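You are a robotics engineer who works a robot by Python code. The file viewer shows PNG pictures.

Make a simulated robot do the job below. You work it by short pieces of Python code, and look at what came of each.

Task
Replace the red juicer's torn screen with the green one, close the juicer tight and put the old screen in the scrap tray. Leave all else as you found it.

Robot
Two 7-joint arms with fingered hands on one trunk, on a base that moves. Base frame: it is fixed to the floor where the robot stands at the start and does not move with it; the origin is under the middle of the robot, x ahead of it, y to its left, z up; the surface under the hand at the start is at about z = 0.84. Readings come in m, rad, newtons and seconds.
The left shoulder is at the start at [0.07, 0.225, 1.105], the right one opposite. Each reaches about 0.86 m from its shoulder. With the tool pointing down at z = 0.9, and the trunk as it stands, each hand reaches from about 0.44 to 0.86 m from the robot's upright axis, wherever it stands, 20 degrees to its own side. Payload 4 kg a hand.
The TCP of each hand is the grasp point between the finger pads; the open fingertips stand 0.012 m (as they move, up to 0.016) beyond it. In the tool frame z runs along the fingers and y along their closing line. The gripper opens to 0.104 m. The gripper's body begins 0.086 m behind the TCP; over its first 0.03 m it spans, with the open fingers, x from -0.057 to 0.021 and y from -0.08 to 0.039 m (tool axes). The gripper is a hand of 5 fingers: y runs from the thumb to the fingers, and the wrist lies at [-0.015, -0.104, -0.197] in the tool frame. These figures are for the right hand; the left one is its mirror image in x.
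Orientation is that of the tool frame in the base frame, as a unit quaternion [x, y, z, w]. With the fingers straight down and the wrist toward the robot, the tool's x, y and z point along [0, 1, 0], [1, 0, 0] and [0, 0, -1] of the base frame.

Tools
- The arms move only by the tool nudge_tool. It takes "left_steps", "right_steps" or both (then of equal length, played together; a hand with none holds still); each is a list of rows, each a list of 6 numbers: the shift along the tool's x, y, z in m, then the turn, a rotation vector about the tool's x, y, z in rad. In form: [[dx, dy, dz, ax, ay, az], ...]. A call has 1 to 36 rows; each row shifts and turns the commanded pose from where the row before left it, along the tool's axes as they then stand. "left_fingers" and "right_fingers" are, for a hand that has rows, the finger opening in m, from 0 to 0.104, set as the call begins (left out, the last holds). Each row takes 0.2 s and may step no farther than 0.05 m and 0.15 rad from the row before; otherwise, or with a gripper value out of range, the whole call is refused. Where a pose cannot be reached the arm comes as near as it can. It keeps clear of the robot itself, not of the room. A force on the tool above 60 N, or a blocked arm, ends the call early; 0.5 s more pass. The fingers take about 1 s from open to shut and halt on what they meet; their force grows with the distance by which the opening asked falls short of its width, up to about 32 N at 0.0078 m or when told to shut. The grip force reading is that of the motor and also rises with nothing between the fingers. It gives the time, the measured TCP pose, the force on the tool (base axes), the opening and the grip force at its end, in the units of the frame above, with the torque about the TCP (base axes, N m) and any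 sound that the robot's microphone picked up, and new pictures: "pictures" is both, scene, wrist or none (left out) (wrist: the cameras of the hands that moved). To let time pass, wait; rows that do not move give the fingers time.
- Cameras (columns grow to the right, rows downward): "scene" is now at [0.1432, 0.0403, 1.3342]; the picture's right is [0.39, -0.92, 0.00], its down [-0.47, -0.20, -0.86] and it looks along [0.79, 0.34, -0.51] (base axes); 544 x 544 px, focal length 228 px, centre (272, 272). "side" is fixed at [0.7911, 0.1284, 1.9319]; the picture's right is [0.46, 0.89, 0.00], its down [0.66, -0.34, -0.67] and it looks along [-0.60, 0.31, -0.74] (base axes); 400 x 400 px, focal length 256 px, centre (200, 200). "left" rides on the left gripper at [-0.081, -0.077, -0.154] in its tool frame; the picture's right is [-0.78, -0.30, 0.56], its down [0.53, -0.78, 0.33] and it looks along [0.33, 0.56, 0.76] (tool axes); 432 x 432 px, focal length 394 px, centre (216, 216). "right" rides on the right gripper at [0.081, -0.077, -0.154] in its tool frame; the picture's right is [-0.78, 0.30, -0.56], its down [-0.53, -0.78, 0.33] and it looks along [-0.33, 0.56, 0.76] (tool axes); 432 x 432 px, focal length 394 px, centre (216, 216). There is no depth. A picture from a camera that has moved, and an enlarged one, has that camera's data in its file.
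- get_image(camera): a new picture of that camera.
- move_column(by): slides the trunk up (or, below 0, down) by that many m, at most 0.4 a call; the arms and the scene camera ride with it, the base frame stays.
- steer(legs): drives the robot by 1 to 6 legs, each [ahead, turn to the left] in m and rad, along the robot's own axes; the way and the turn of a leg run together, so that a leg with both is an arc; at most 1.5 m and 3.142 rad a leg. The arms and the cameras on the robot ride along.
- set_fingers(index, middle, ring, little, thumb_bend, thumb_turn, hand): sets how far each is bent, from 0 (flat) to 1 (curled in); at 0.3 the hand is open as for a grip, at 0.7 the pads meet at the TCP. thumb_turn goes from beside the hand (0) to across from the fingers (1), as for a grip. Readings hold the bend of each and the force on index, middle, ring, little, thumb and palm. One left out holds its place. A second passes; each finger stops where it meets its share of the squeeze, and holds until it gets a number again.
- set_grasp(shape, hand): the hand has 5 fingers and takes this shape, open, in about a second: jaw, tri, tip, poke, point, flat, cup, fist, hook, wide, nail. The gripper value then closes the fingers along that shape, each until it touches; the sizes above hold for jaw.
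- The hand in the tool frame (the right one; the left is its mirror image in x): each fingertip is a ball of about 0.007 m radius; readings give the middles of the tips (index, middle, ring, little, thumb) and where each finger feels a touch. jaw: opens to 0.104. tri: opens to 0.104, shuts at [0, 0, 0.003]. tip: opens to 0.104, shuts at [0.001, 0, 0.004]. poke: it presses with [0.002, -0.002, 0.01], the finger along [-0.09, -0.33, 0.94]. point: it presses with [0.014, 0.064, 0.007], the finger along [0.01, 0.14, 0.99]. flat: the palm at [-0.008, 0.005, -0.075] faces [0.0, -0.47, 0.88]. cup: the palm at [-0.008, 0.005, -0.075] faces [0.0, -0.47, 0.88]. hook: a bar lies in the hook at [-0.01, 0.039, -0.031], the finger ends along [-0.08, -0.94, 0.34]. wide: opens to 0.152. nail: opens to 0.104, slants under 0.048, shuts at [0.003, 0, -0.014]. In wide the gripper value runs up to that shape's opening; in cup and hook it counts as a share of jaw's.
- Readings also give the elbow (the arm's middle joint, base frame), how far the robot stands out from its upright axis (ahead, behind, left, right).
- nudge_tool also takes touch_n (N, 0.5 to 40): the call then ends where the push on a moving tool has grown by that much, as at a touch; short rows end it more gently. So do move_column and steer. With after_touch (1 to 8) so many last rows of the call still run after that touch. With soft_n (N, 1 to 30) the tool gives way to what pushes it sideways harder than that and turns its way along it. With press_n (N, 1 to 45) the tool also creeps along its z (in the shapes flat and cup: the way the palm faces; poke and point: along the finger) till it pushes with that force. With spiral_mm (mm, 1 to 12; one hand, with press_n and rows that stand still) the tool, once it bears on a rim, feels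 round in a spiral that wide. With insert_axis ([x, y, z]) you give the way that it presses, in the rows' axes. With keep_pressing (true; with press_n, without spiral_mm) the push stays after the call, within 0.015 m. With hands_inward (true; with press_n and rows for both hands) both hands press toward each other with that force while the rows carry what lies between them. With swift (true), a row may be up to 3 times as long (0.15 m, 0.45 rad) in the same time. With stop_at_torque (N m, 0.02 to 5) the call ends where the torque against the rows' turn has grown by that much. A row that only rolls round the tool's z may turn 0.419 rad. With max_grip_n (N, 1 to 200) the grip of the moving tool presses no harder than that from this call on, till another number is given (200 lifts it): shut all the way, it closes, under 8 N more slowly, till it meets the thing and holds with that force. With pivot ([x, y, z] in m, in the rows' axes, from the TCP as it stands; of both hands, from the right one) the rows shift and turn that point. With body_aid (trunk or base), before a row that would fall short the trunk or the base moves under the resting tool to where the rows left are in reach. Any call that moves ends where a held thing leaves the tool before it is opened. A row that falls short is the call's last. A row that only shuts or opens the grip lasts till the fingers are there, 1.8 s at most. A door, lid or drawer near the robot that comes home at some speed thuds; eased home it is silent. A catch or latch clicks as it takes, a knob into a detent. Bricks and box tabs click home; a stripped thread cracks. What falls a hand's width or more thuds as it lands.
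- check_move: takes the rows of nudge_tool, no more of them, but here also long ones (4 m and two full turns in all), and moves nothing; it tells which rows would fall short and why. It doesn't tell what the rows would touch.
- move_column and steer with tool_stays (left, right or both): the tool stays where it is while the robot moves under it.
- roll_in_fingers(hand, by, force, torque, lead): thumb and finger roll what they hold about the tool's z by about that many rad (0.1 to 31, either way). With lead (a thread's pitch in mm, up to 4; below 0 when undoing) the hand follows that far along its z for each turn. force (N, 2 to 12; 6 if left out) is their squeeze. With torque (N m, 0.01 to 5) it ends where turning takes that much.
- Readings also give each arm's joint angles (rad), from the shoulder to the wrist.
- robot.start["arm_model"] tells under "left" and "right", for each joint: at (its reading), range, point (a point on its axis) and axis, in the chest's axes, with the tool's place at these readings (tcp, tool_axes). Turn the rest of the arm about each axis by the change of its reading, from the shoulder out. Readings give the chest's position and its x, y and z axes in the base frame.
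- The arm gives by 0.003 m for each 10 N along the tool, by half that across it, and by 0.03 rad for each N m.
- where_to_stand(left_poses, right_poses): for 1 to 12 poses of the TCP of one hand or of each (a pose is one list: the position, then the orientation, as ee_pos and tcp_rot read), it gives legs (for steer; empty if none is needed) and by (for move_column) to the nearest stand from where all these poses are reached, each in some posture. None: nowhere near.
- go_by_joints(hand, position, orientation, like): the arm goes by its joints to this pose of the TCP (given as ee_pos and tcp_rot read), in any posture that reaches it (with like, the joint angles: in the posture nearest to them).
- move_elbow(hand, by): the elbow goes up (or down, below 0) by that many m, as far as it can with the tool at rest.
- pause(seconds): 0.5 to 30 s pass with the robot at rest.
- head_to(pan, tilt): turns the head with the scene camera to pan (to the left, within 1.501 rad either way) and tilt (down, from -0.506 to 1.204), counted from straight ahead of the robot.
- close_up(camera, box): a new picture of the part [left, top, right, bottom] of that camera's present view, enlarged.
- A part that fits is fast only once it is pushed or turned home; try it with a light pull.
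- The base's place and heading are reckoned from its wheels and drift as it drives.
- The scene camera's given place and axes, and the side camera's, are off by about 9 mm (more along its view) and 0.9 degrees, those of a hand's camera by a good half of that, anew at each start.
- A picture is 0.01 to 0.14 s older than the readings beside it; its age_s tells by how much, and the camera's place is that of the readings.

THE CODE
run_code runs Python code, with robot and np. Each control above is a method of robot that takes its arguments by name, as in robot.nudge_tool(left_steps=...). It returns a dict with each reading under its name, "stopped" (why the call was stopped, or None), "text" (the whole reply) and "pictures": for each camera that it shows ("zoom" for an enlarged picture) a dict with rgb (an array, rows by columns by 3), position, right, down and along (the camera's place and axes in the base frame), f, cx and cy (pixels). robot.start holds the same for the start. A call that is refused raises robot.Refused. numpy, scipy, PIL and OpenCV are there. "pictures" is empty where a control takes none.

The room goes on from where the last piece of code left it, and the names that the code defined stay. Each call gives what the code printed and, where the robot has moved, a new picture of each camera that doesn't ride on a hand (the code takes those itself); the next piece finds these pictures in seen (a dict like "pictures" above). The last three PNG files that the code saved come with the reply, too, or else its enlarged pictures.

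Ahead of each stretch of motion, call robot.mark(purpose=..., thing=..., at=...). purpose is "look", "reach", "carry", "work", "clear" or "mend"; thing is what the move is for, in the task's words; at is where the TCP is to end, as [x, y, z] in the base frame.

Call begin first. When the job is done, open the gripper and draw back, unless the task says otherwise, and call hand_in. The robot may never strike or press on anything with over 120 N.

Request:
begin()

```text
The code runs in /workdir/runs/start0.
time: 0.0
left_ee_pos: [0.3842, 0.464, 1.2096]
left_tcp_rot: [0.706, 0.708, 0.0, 0.0]
left_wrist_force: [0.0, -0.1, 0.5]
left_moment: [0.02, -0.02, 0.01]
left_width: 0.1036
left_grasp_force: 0.1
left_shape: jaw
left_bend: [0.3, 0.3, 0.3, 0.3, 0.3, 0.97]
left_finger forces: [0.1, 0.1, 0.0, 0.1, 0.1, 0.1]
left_fingertips: [[-0.006, 0.058, 0.0034], [0.0116, 0.0596, 0.0037], [0.0282, 0.0601, -0.0004], [0.0422, 0.0576, -0.019], [0.0005, -0.0596, 0.0019]]
left_joint angles: [0.473, 1.983, 0.173, 1.724, 1.969, -1.496, 0.209]
left_elbow: [0.0266, 0.5273, 1.232]
right_ee_pos: [0.4344, 0.0803, 1.1646]
right_tcp_rot: [0.707, 0.707, 0.0, 0.0]
right_wrist_force: [0.0, -0.8, 0.3]
right_moment: [0.0, -0.05, 0.02]
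right_width: 0.1037
right_grasp_force: 0.0
right_shape: jaw
right_bend: [0.3, 0.3, 0.3, 0.3, 0.3, 0.97]
right_finger forces: [0.0, 0.1, 0.0, 0.0, 0.0, 0.1]
right_fingertips: [[0.0067, 0.0579, 0.003], [-0.0117, 0.059, 0.0041], [-0.0283, 0.0587, 0.0007], [-0.0431, 0.0576, -0.0195], [-0.0005, -0.0591, 0.0022]]
right_joint angles: [2.164, 0.099, -1.363, 1.641, -1.609, 1.777, -1.609]
right_elbow: [0.3423, -0.238, 1.2936]
trunk travel left (down, up): [-0.6, 0.34]
robot x, y, heading: [0.0019, -0.0043, -0.002]
stands out: [0.51, 0.27, 0.597, 0.308]
chest position: [-0.0, -0.0005, 1.1043]
chest axes: [[1.0, 0.0, -0.0001], [0.0, 1.0, -0.0002], [0.0001, 0.0002, 1.0]]
head pan, tilt: [0.405, 0.534]
at 0 s; pictures: scene, side
```

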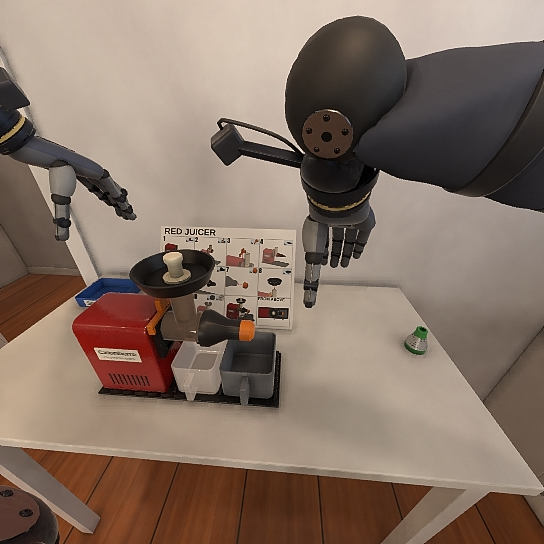

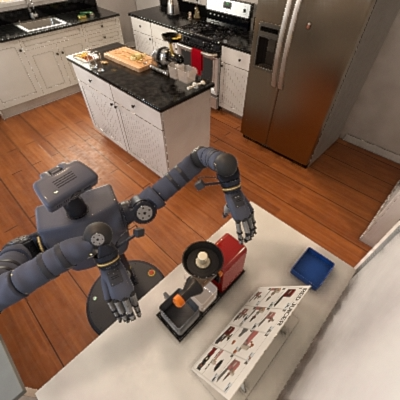

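```python
from PIL import Image
import numpy as np
print(robot.start.keys())
def save(p,name):
    Image.fromarray(np.asarray(p['rgb']).astype(np.uint8)).save(name)
def cu(cam,box,name=None):
    r=robot.close_up(camera=cam,box=box)
    p=r['pictures']['zoom']
    if name: save(p,name)
    return p
p=cu('scene',[155,215,305,340],'a.png'); print(p['rgb'].shape, {k:v for k,v in p.items() if k!='rgb'})
p=cu('scene',[65,235,295,420],'b.png')
p=cu('side',[185,275,320,400],'c.png')
print(robot.start['arm_model'])
print({k:{kk:vv for kk,vv in v.items() if kk!='rgb'} for k,v in robot.start['pictures'].items()})
```

```text
dict_keys(['stopped', 'text', 'time', 'left_ee_pos', 'left_tcp_rot', 'left_wrist_force', 'left_moment', 'left_width', 'left_grasp_force', 'left_shape', 'left_bend', 'left_finger forces', 'left_fingertips', 'left_joint angles', 'left_elbow', 'right_ee_pos', 'right_tcp_rot', 'right_wrist_force', 'right_moment', 'right_width', 'right_grasp_force', 'right_shape', 'right_bend', 'right_finger forces', 'right_fingertips', 'right_joint angles', 'right_elbow', 'trunk travel left (down, up)', 'robot x, y, heading', 'stands out', 'chest position', 'chest axes', 'head pan, tilt', 'pictures', 'arm_model'])
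(544, 544, 3) {'position': array([0.1432, 0.0403, 1.3342]), 'right': array([ 3.946e-01, -9.188e-01,  1.000e-04]), 'down': array([-0.4672, -0.2008, -0.8611]), 'along': array([ 0.7912,  0.3397, -0.5085]), 'f': 827.4, 'cx': 424.3, 'cy': 252.1, 'age_s': 0.035}
{'left': {'at': [0.47281, 1.982, 0.17296, 1.72369, 1.96838, -1.49627, 0.21014], 'range': [[-1.15192, 2.96706], [-0.40143, 2.56563], [-2.56563, 2.56563], [0.03491, 2.51327], [-2.86234, 2.86234], [-2.00713, 2.00713], [-3.00197, 3.00197]], 'point': [[0.0698, 0.1548, 0.0001], [0.0698, 0.2248, 0.0001], [0.0518, 0.3155, 0.0354], [0.0259, 0.5258, 0.1294], [0.1064, 0.5231, 0.1906], [0.28, 0.4794, 0.3019], [0.3131, 0.4794, 0.258]], 'axis': [[0.0, -1.0, -0.0002], [0.8902, -0.0001, 0.4555], [0.182, -0.9166, -0.356], [0.5645, 0.3939, -0.7254], [-0.8235, 0.2077, -0.528], [-0.1658, -0.978, -0.1263], [-0.6024, -0.0009, 0.7982]], 'slides': [False, False, False, False, False, False, False], 'tcp': [0.3846, 0.4646, 0.1047], 'tool_axes': [[-0.0007, 1.0, 0.0006], [1.0, 0.0007, 0.0007], [0.0007, 0.0006, -1.0]]}, 'right': {'at': [2.16386, 0.09983, -1.36293, 1.64131, -1.60972, 1.7764, -1.60954], 'range': [[-1.15192, 2.96706], [-0.40143, 2.56563], [-2.56563, 2.56563], [0.03491, 2.51327], [-2.86234, 2.86234], [-2.00713, 2.00713], [-3.00197, 3.00197]], 'point': [[0.0698, -0.1552, 0.0], [0.0698, -0.2252, 0.0], [0.1515, -0.2351, 0.0551], [0.3414, -0.2387, 0.1881], [0.3486, -0.1423, 0.218], [0.3291, 0.0639, 0.2572], [0.3622, 0.0639, 0.2133]], 'axis': [[0.0, -1.0, -0.0002], [0.559, 0.0002, -0.8291], [0.825, -0.0997, 0.5562], [-0.5641, -0.2055, 0.7998], [-0.0925, 0.9782, 0.1861], [-0.798, 0.0389, -0.6015], [0.6019, 0.0002, -0.7986]], 'slides': [False, False, False, False, False, False, False], 'tcp': [0.4336, 0.079, 0.06], 'tool_axes': [[0.0, 1.0, 0.0002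], [1.0, 0.0, 0.0001], [0.0001, 0.0002, -1.0]]}}
{'scene': {'position': array([0.1432, 0.0403, 1.3342]), 'right': array([ 3.946e-01, -9.188e-01,  1.000e-04]), 'down': array([-0.4672, -0.2008, -0.8611]), 'along': array([ 0.7912,  0.3397, -0.5085]), 'f': 228.1, 'cx': 272.0, 'cy': 272.0, 'age_s': 0.035}, 'right': {'position': array([0.3573, 0.1617, 1.3191]), 'right': array([ 0.2965, -0.7761,  0.5566]), 'down': array([-0.778 , -0.5343, -0.3305]), 'along': array([ 0.5539, -0.335 , -0.7622]), 'f': 394.3, 'cx': 216.0, 'cy': 216.0, 'age_s': 0.022}, 'left': {'position': array([0.3091, 0.3834, 1.3633]), 'right': array([-0.2954, -0.7769, -0.556 ]), 'down': array([-0.7765,  0.5344, -0.3341]), 'along': array([ 0.5567,  0.333 , -0.761 ]), 'f': 394.3, 'cx': 216.0, 'cy': 216.0, 'age_s': 0.033}, 'side': {'position': array([0.7911, 0.1284, 1.9319]), 'right': array([0.4561, 0.8899, 0.    ]), 'down': array([ 0.6607, -0.3386, -0.67  ]), 'along': array([-0.5962,  0.3056, -0.7424]), 'f': 256.2, 'cx': 200.0, 'cy': 200.0, 'age_s': 0.087}}
at 0 s; pictures: a.png, b.png, c.png
```

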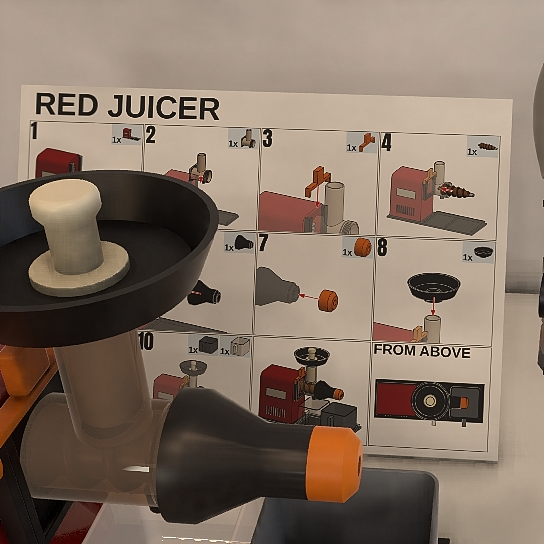

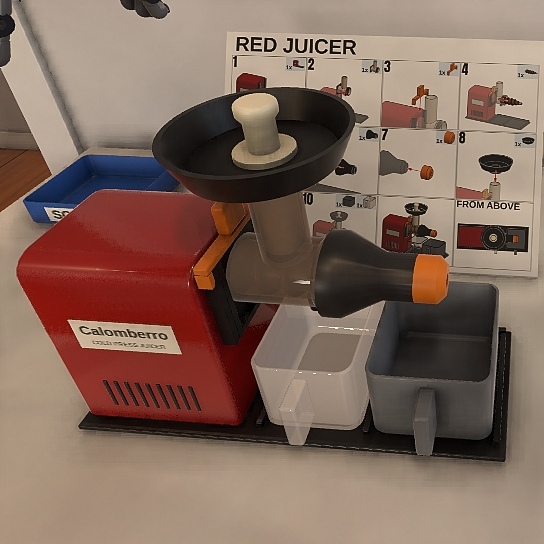

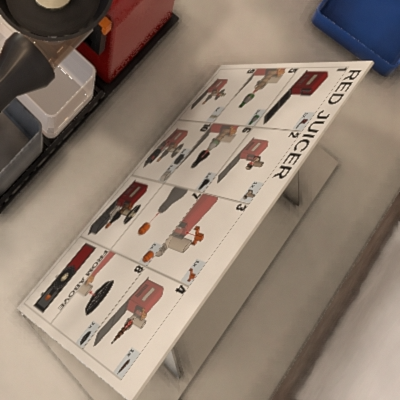

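```python
import cv2
def up(p,name,s=2):
    im=cv2.resize(np.asarray(p['rgb']).astype(np.uint8),None,fx=s,fy=s,interpolation=cv2.INTER_CUBIC)
    Image.fromarray(im).save(name)
p=cu('side',[235,280,300,345]); up(p,'a.png')
r=robot.get_image(camera='right'); up(r['pictures']['right'],'b.png')
r=robot.get_image(camera='left'); up(r['pictures']['left'],'c.png')
```

```text
at 0 s; pictures: a.png, b.png, c.png
```

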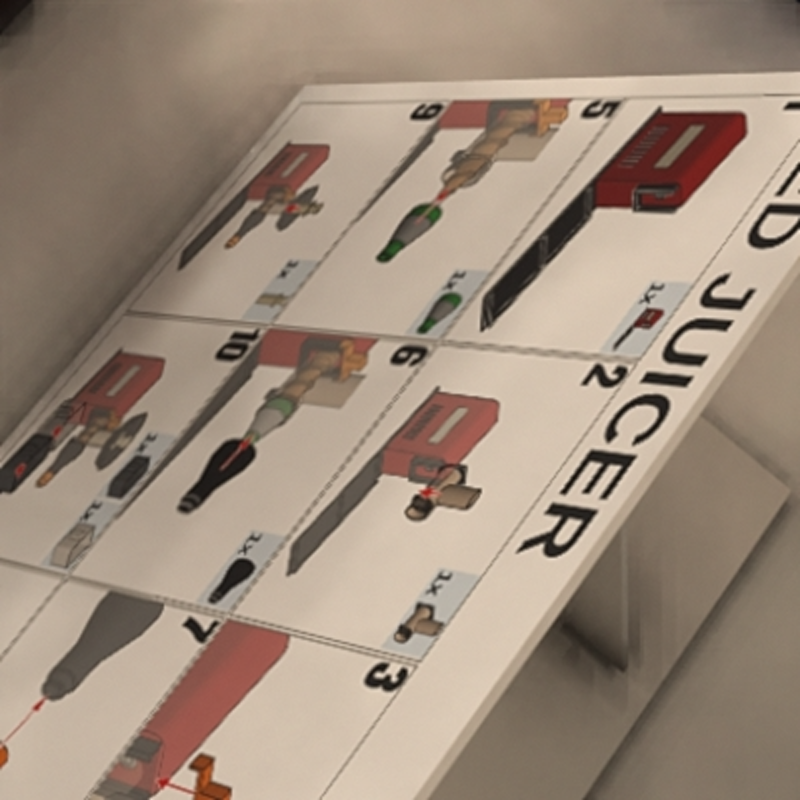

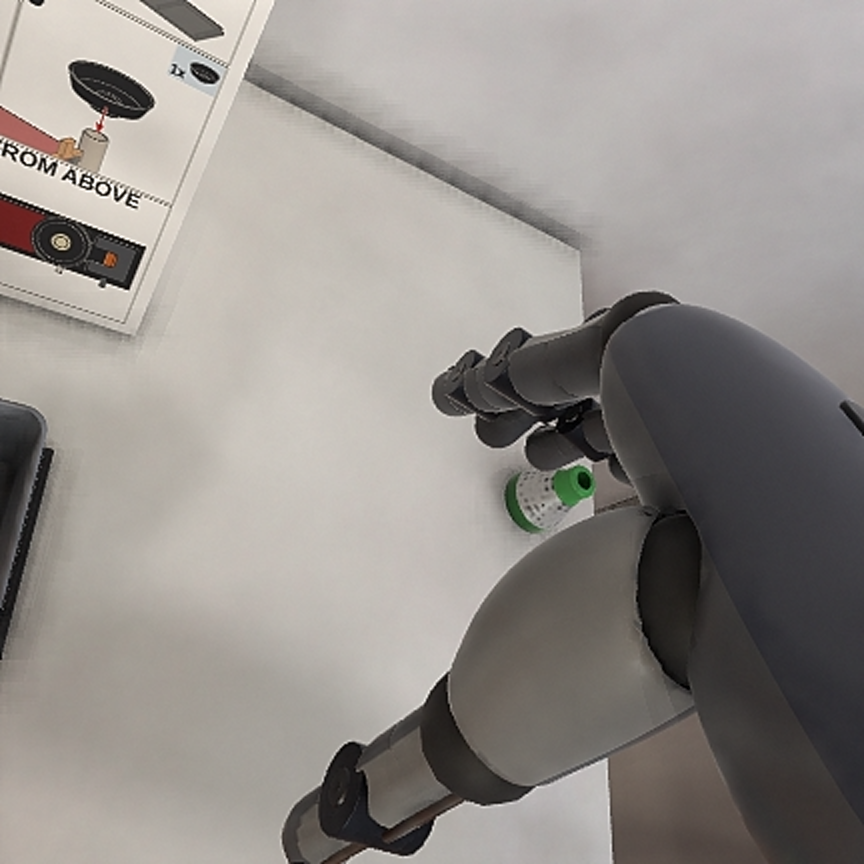

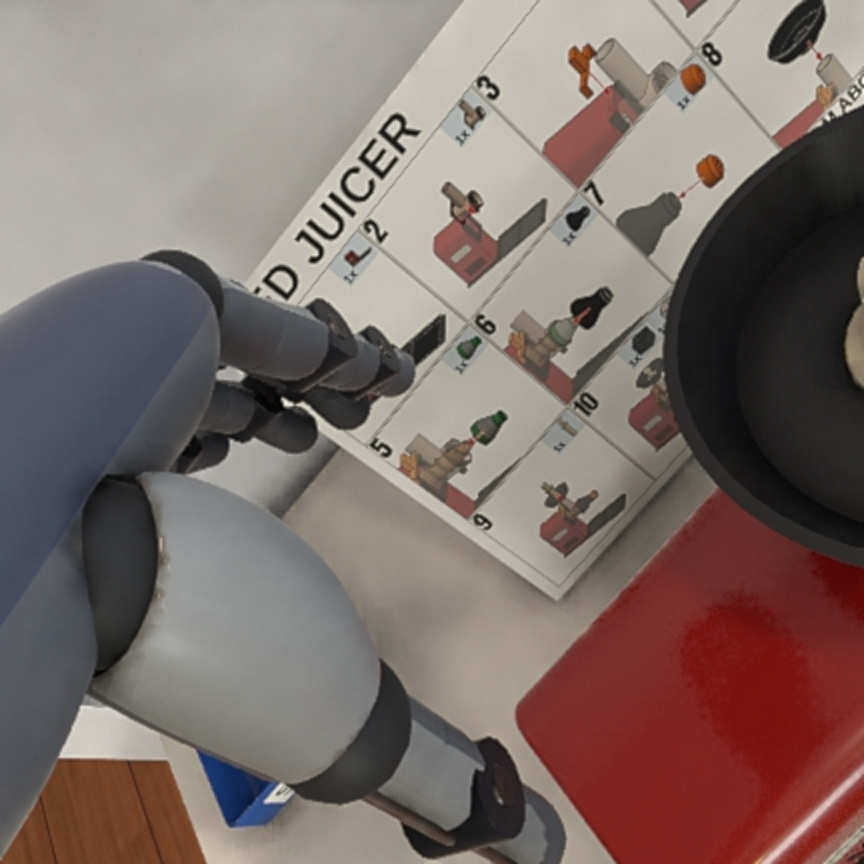

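```python
p=cu('left',[190,165,290,265]); up(p,'a.png')
p=cu('left',[240,95,340,195]); up(p,'b.png')
p=cu('scene',[170,285,265,380]); up(p,'c.png')
```

```text
at 0 s; pictures: a.png, b.png, c.png
```

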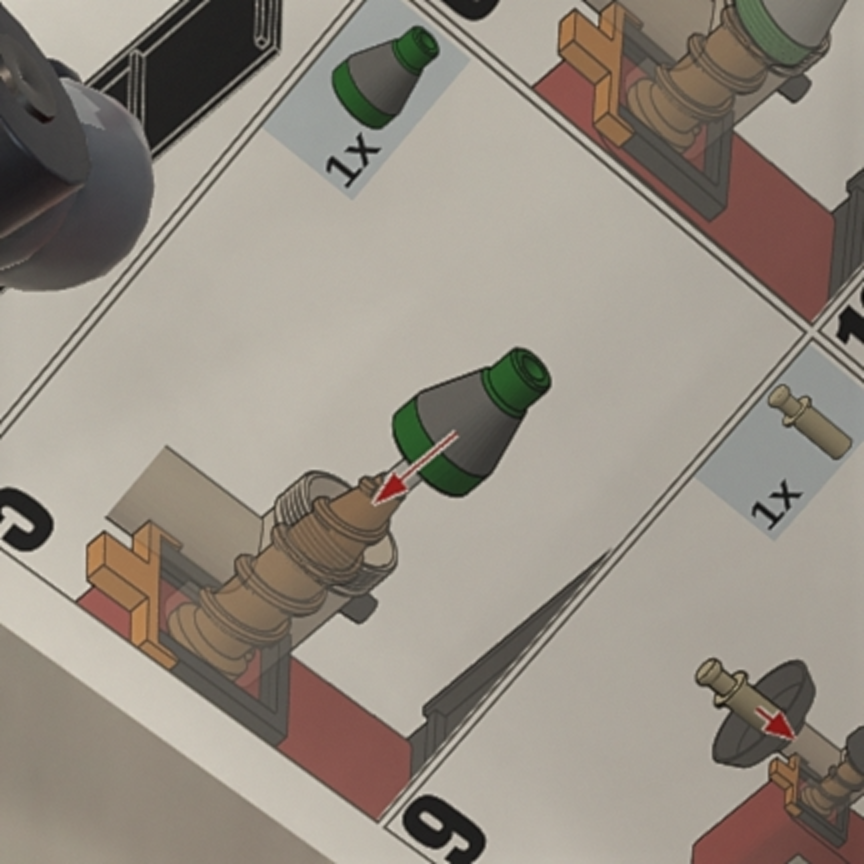

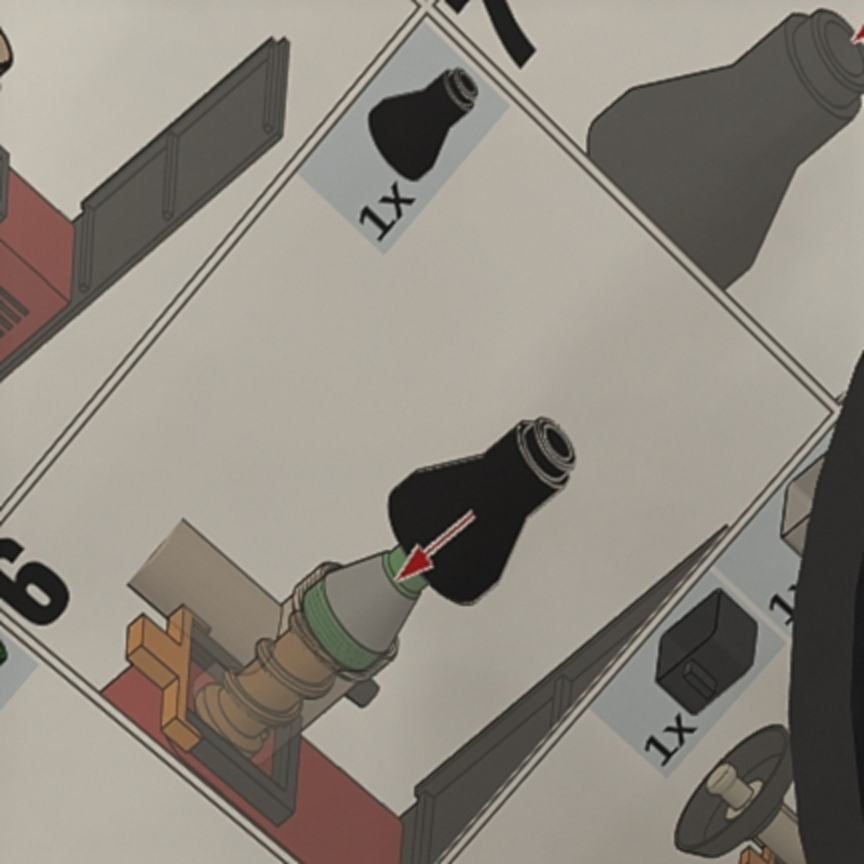

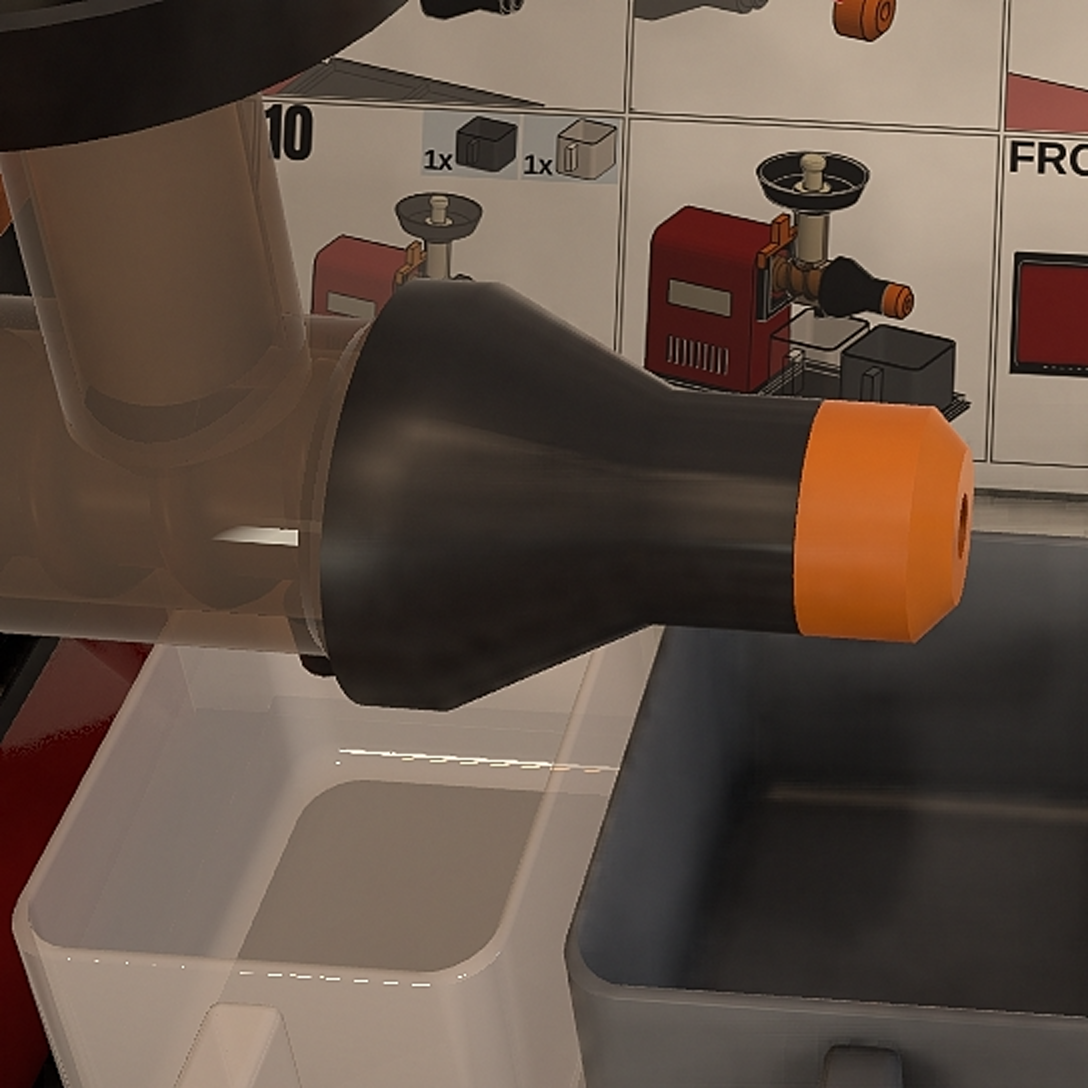

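```python
p=cu('right',[240,215,312,287]); up(p,'a.png')
p=cu('scene',[385,310,445,370]); up(p,'b.png')
p=cu('side',[150,230,260,345]); up(p,'c.png')
```

```text
at 0 s; pictures: a.png, b.png, c.png
```

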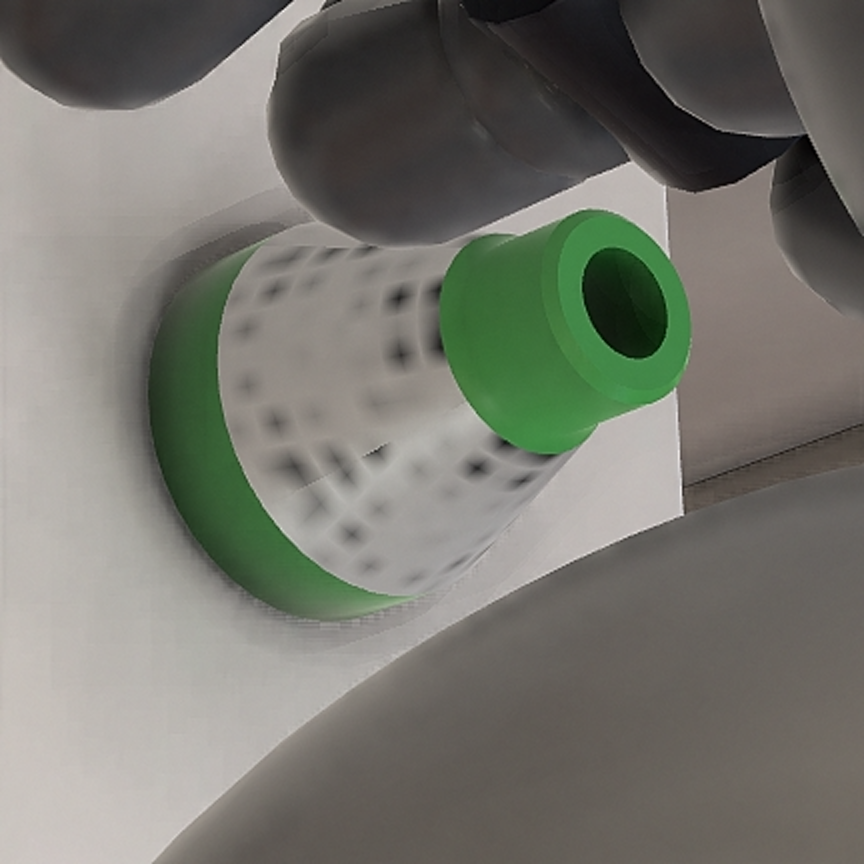

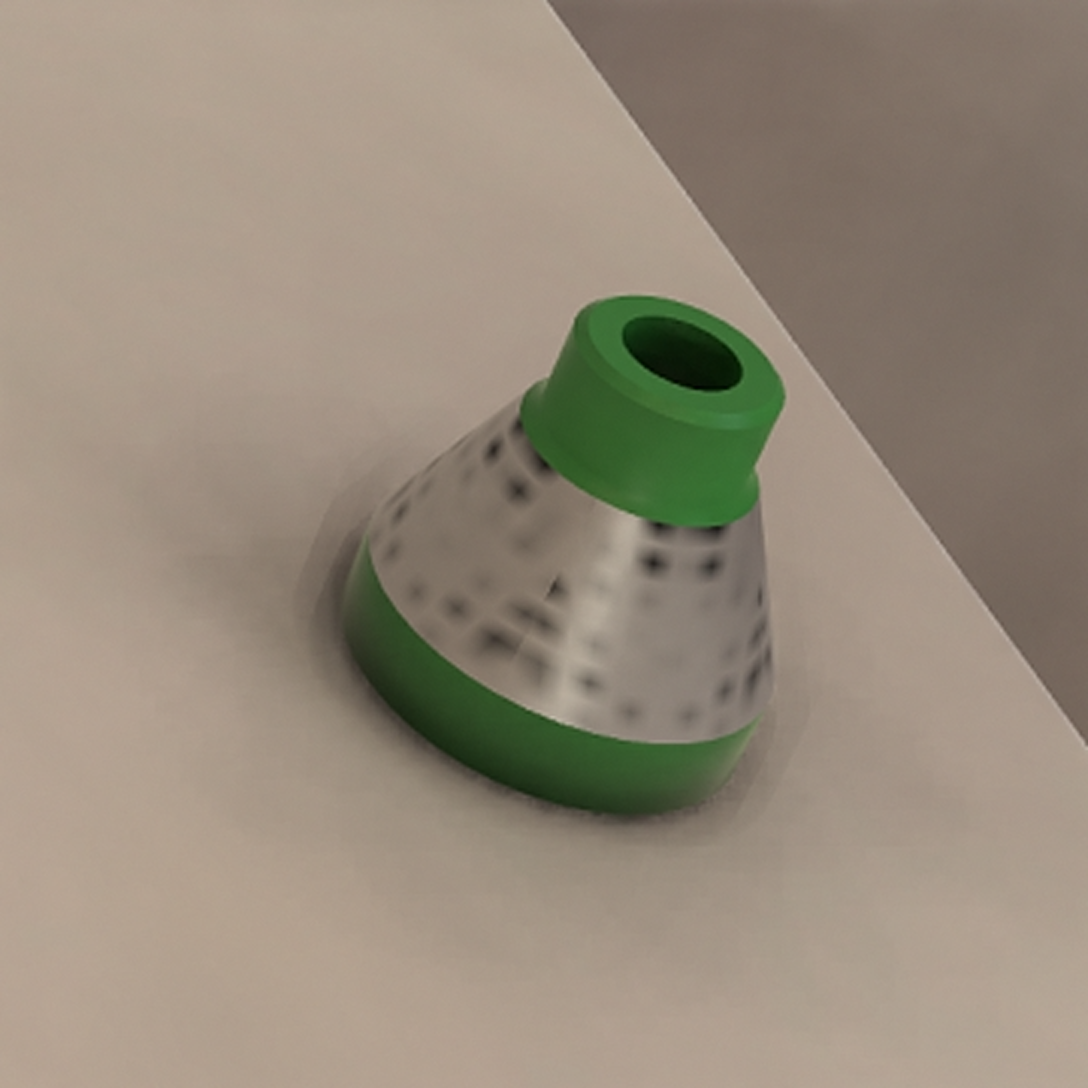

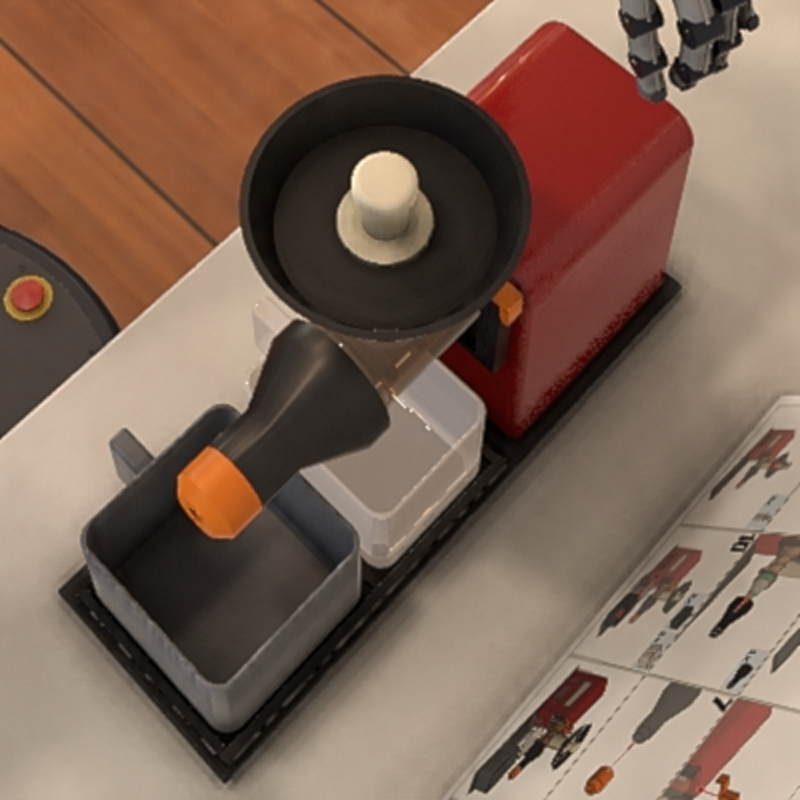

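```python
from scipy.spatial.transform import Rotation as Rot
np.set_printoptions(precision=4,suppress=True,linewidth=160)
def ray(p,u,v):
    d=np.array(p['along'])+(u-p['cx'])/p['f']*np.array(p['right'])+(v-p['cy'])/p['f']*np.array(p['down'])
    return np.array(p['position']),d/np.linalg.norm(d)
def proj(p,X):
    X=np.atleast_2d(X)-np.array(p['position'])
    z=X@np.array(p['along'])
    return np.stack([p['cx']+p['f']*(X@np.array(p['right']))/z,p['cy']+p['f']*(X@np.array(p['down']))/z],1)
def tri(rays):
    A=np.zeros((3,3));b=np.zeros(3)
    for o,d in rays:
        M=np.eye(3)-np.outer(d,d);A+=M;b+=M@o
    X=np.linalg.solve(A,b)
    return X,[np.linalg.norm(np.cross(X-o,d)) for o,d in rays]
def onz(p,u,v,z):
    o,d=ray(p,u,v);return o+d*(z-o[2])/d[2]
S1=cu('scene',[170,285,265,380]); D1=cu('side',[150,230,260,345])
print(S1['rgb'].shape,D1['rgb'].shape)
# nozzle hole
print('nozzle',tri([ray(S1,963/2,525/2),ray(D1,193/2,515/2)]))
S2=cu('scene',[65,235,295,420]); print(S2['rgb'].shape)
print('pusher top',tri([ray(S2,254,103),ray(D1,384/2,175/2)]))
print('plate far right corner',tri([ray(S2,511,329),ray(D1,228/2,775/2)]))
print('plate near right corner',tri([ray(S2,506,455),ray(D1,60/2,592/2)]))
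for n,(u,v) in dict(nl=(79,425),nr=(506,457),fr=(511,331)).items(): print(n,onz(S2,u,v,0.845))
for n,(u,v) in dict(nr=(60,592),fr=(228,777),fl=(682,287)).items(): print(n,onz(D1,u/2,v/2,0.845))
G1=cu('scene',[385,310,445,370]); G2=cu('right',[240,215,312,287])
print('green top',tri([ray(G1,682/2,353/2),ray(G2,625/2,302/2)]))
sc=robot.start['pictures']['scene']; sd=robot.start['pictures']['side']
for u,v in [(0,437),(541,489),(400,287)]: print(onz(sc,u,v,0.84))
for u,v in [(37,390),(237,193),(356,270)]: print(onz(sd,u,v,0.84))
print('tray',onz(sd,312,270,0.86))
p=cu('scene',[60,260,150,330]); up(p,'a.png')
p=cu('side',[280,235,345,300]); up(p,'b.png')
up(sc,'c.png')
```

```text
(544, 544, 3) (400, 400, 3)
nozzle (array([0.4448, 0.2071, 0.9902]), [np.float64(0.002645006169659147), np.float64(0.0026450061696591145)])
(544, 544, 3)
pusher top (array([0.3997, 0.3389, 1.1578]), [np.float64(0.0010486611198335873), np.float64(0.0010486611198336116)])
plate far right corner (array([0.5307, 0.1789, 0.8476]), [np.float64(0.0016462667801548998), np.float64(0.001646266780154883)])
plate near right corner (array([0.3988, 0.1317, 0.8489]), [np.float64(0.0022408394880957553), np.float64(0.0022408394880957796)])
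nl [0.2676 0.5146 0.845 ]
nr [0.3988 0.134  0.845 ]
fr [0.5299 0.1803 0.845 ]
nr [0.3979 0.1295 0.845 ]
fr [0.5314 0.177  0.845 ]
fl [0.4033 0.561  0.845 ]
green top (array([ 0.6965, -0.1492,  0.9083]), [np.float64(0.0036071624178933824), np.float64(0.0036071624178934322)])
[0.1356 0.6038 0.84  ]
[ 0.4455 -0.3077  0.84  ]
[ 1.002  -0.1251  0.84  ]
[ 0.4418 -0.3224  0.84  ]
[-0.0358  0.797   0.84  ]
[0.6283 1.0191 0.84  ]
tray [0.5406 0.8258 0.86  ]
at 0 s; pictures: a.png, b.png, c.png
```

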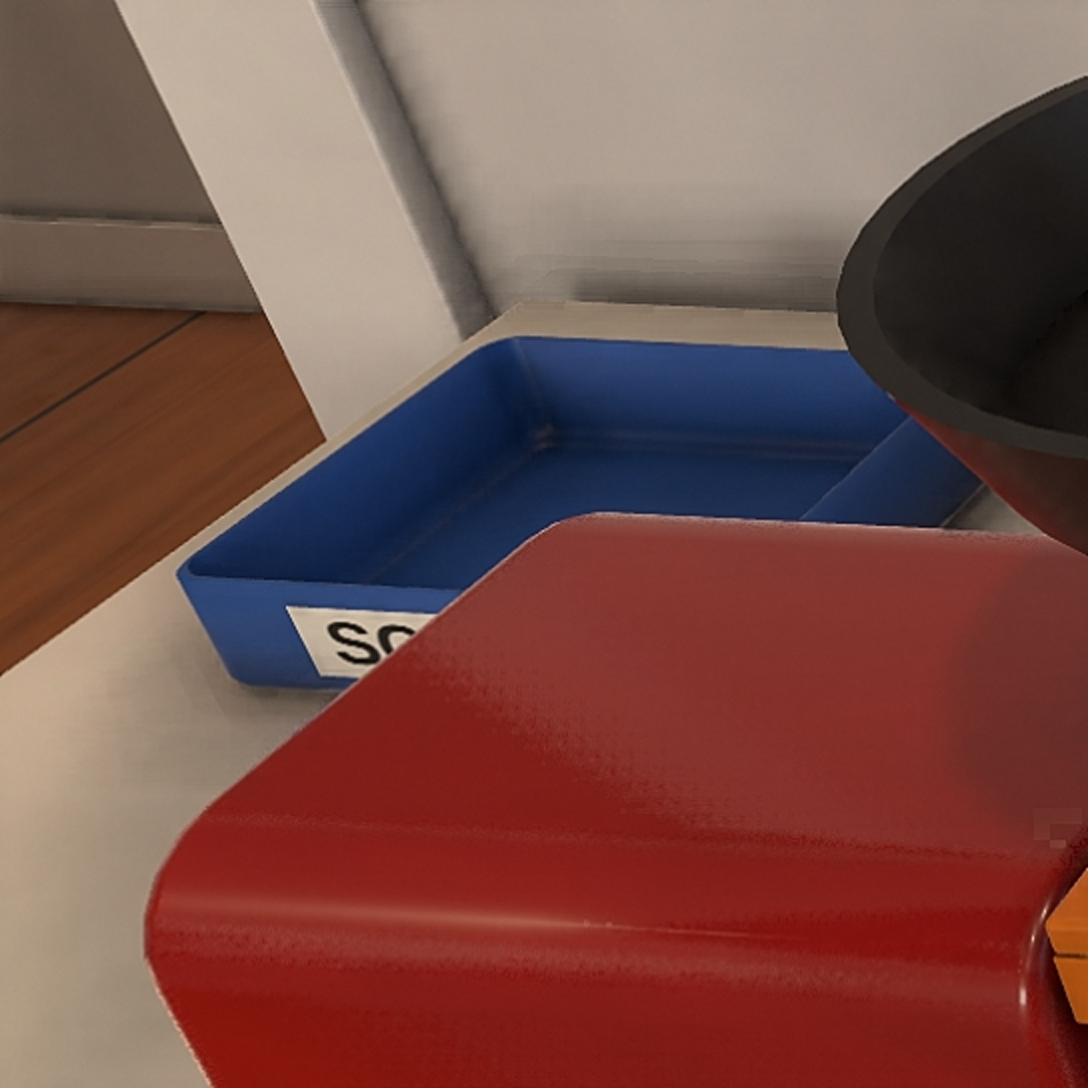

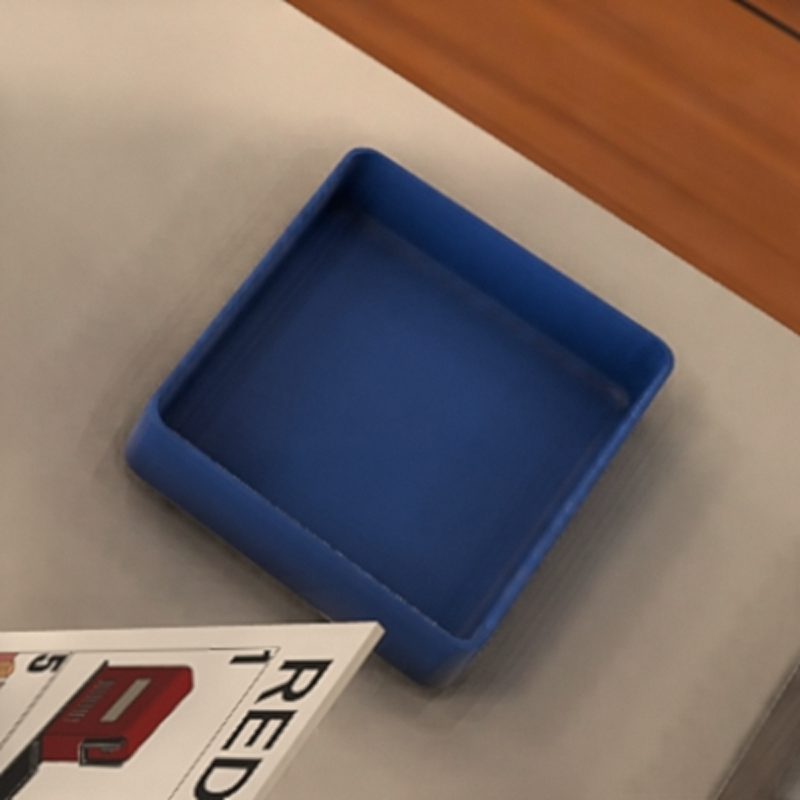

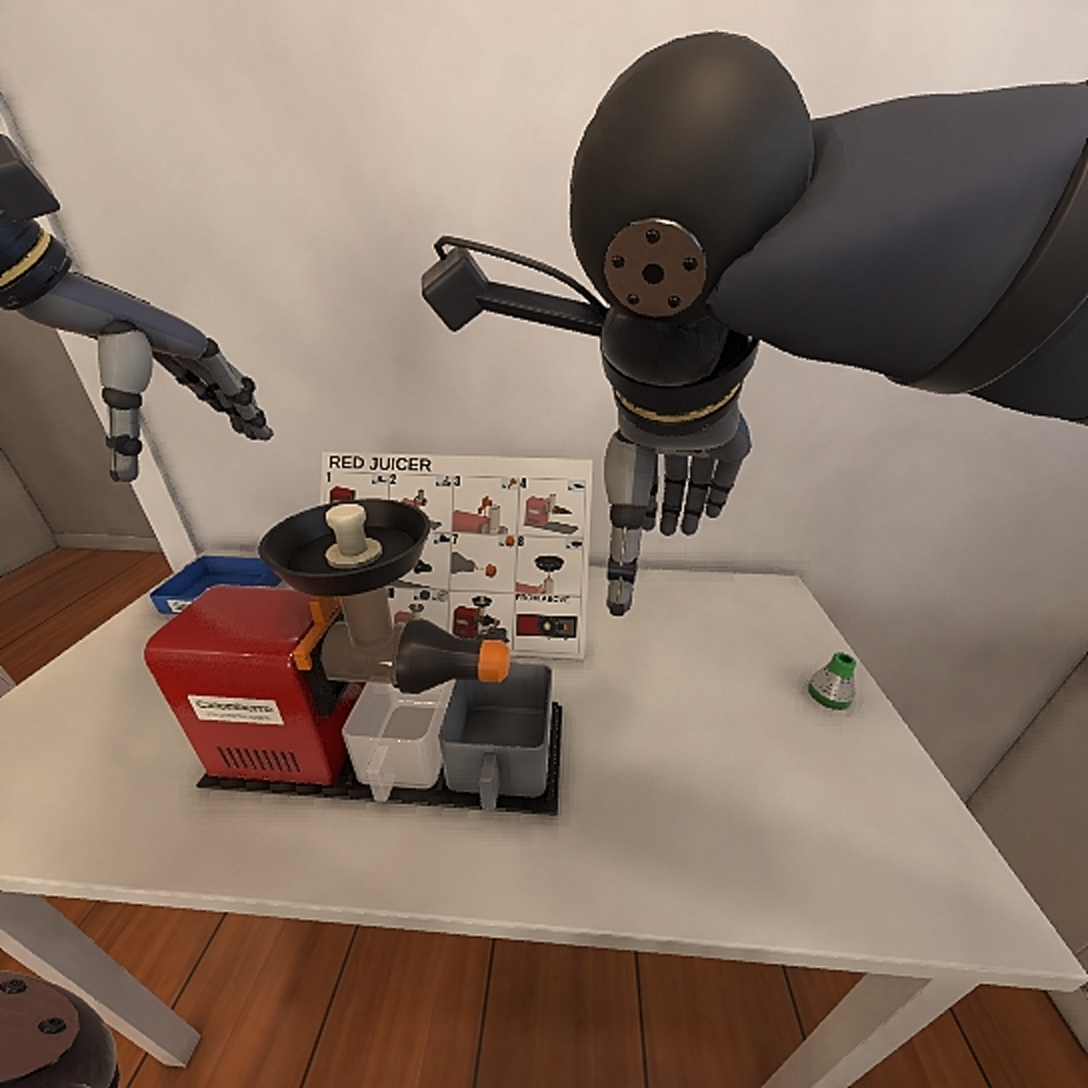

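```python
th=np.radians(19.2)
ex=np.array([np.cos(th),np.sin(th),0]); ey=np.array([-np.sin(th),np.cos(th),0]); ez=np.array([0,0,1.])
N0=np.array([0.4448,0.2071,0.9902])
def J(X): return np.array([(X-N0)@ex,(X-N0)@ey,X[2]])
def sil(p,u,v,P0,a):
    o,d=ray(p,u,v); n=np.cross(d,a); n/=np.linalg.norm(n)
    r=(o-P0)@n
    t=np.linalg.lstsq(np.stack([a,-d,n],1),o-P0,rcond=None)[0]
    return t[0],r
for nm,pts in dict(top=[(935,406),(822,401),(672,388),(492,282),(410,280),(340,315)],bot=[(915,642),(803,636),(655,625),(445,711),(358,706),(280,652)]).items():
    print(nm,[np.round(sil(S1,u/2,v/2,N0,ey),4).tolist() for u,v in pts])
for nm,pts in dict(top=[(182,470),(212,446),(247,409),(272,345),(297,321)],bot=[(235,538),(263,507),(299,471),(368,449),(390,424)]).items():
    print(nm,[np.round(sil(D1,u/2,v/2,N0,ey),4).tolist() for u,v in pts])
A1=cu('scene',[155,215,305,340]); C1=cu('side',[185,275,320,400])
for nm,a,b in [('sheet TL',(21,85),(373,62)),('sheet TR',(512,99),(133,399)),('sheet BR',(498,461),(19,306))]:
    X,e=tri([ray(A1,*a),ray(C1,*b)]); print(nm,X,J(X),np.round(e,4))
for nm,a,b in [('grey cup near right',(490,382),(85/2,540/2)),('grey cup far right',(498,286),(220/2,685/2)),('hopper',(255,140),(385/2,207/2))]:
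    X,e=tri([ray(S2,*a),ray(D1,*b)]); print(nm,X,J(X),np.round(e,4))
print([np.round(J(onz(D1,u/2,v/2,1.13)),3) for u,v in [(241,200),(385,75),(530,210),(385,339)]])
T1=cu('scene',[60,260,150,330]); T2=cu('side',[280,235,345,300])
for nm,a,b in [('tray NL',(180/2,572/2),(360/2,148/2)),('tray FL',(515/2,337/2),(675/2,355/2))]:
    X,e=tri([ray(T1,*a),ray(T2,*b)]); print(nm,X,J(X),np.round(e,4))
print([np.round(onz(T2,u/2,v/2,0.88),3) for u,v in [(360,148),(675,355),(472,645),(155,410)]])
for nm,a,b in [('motor top NL',(20,262),(555/2,25/2))]:
    X,e=tri([ray(S2,*a),ray(D1,*b)]); print(nm,X,J(X),np.round(e,4))
Gt=np.array([0.6965,-0.1492,0.9083])
for nm,pts in dict(l=[(577,315),(548,378),(524,398),(368,535),(344,612)],r=[(785,400),(755,468),(759,495),(772,708),(733,775)]).items():
    print(nm,[np.round(sil(G1,u/2,v/2,Gt,-ez),4).tolist() for u,v in pts])
```

```text
top [[0.0091, 0.0211], [0.0299, 0.021], [0.0577, 0.022], [0.0927, 0.0395], [0.1081, 0.0392], [0.1208, 0.0322]]
bot [[0.0097, -0.0202], [0.0299, -0.0202], [0.0567, -0.0197], [0.0924, -0.0362], [0.1082, -0.0362], [0.124, -0.0278]]
top [[0.0079, -0.0203], [0.0277, -0.0183], [0.0544, -0.0194], [0.0874, -0.0346], [0.1068, -0.0346]]
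bot [[0.0057, 0.0235], [0.0268, 0.0226], [0.0533, 0.0228], [0.0886, 0.0406], [0.1068, 0.0398]]
sheet TL [0.6372 0.6288 1.0955] [0.3203 0.335  1.0955] [0.0012 0.0012]
sheet TR [0.7718 0.2279 1.0954] [ 0.3156 -0.0879  1.0954] [0.0033 0.0033]
sheet BR [0.6267 0.1797 0.839 ] [ 0.1627 -0.0857  0.839 ] [0.002 0.002]
grey cup near right [0.4081 0.1524 0.9282] [-0.0526 -0.0395  0.9282] [0.0011 0.0011]
grey cup far right [0.5102 0.1879 0.9297] [ 0.0554 -0.0397  0.9297] [0.0007 0.0007]
hopper [0.3979 0.3419 1.1258] [0.0001 0.1427 1.1258] [0.0015 0.0015]
[array([-0.053,  0.092,  1.13 ]), array([-0.051,  0.196,  1.13 ]), array([0.056, 0.188, 1.13 ]), array([0.05 , 0.089, 1.13 ])]
tray NL [0.448 0.891 0.872] [0.2279 0.6448 0.872 ] [0.0004 0.0004]
tray FL [0.5685 0.9324 0.8698] [0.3553 0.6443 0.8698] [0.0015 0.0015]
[array([0.45 , 0.886, 0.88 ]), array([0.57 , 0.926, 0.88 ]), array([0.618, 0.78 , 0.88 ]), array([0.5  , 0.742, 0.88 ])]
motor top NL [0.2912 0.5144 1.0306] [-0.044   0.3407  1.0306] [0.0006 0.0006]
l [[0.0051, 0.0146], [0.0177, 0.0148], [0.0229, 0.0165], [0.0587, 0.0277], [0.0749, 0.0267]]
r [[0.0043, -0.0117], [0.0175, -0.012], [0.0216, -0.0137], [0.0557, -0.026], [0.0705, -0.0254]]
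at 0 s; pictures: 022_zoom.png, 023_zoom.png, 024_zoom.png
```

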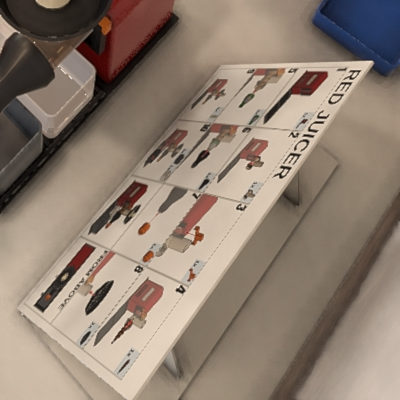

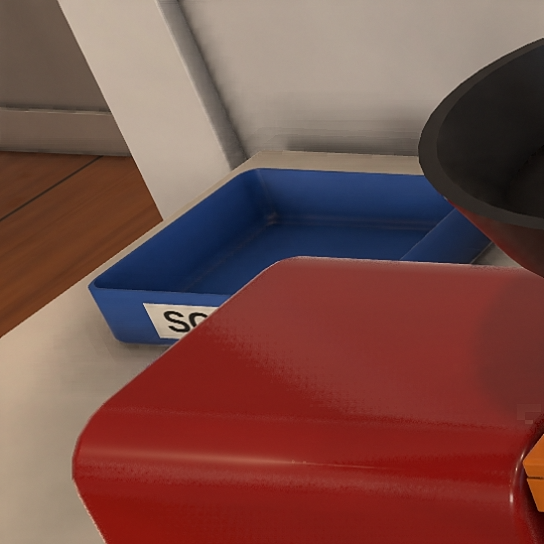

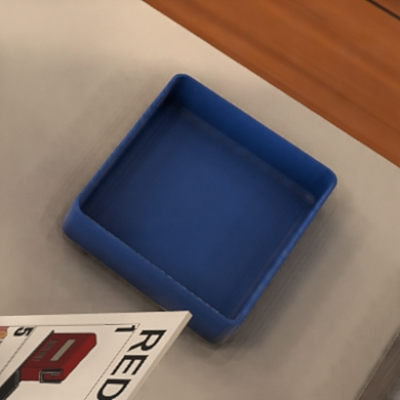

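```python
st=robot.start
def pose(r,h): return np.array(r[h+'_ee_pos']),Rot.from_quat(r[h+'_tcp_rot']).as_matrix()
def overlay(p,pts,name,s=2,cols=None):
    im=cv2.resize(np.asarray(p['rgb']).astype(np.uint8),None,fx=s,fy=s,interpolation=cv2.INTER_CUBIC)
    for i,(u,v) in enumerate(proj(p,np.array(pts))):
        cv2.circle(im,(int(round(u*s)),int(round(v*s))),3 if len(pts)<40 else 1,(255,0,0) if cols is None else cols[i],-1)
    Image.fromarray(im).save(name)
def tips(r,h):
    P,R=pose(r,h); return P+np.array(r[h+'_fingertips'])@R.T
H1=cu('scene',[275,190,400,315]); overlay(H1,tips(st,'right'),'a.png')
H2=cu('side',[85,255,160,330]); overlay(H2,tips(st,'right'),'b.png')
H3=cu('scene',[0,110,145,255]); overlay(H3,tips(st,'left'),'c.png')
```

```text
at 0 s; pictures: a.png, b.png, c.png
```

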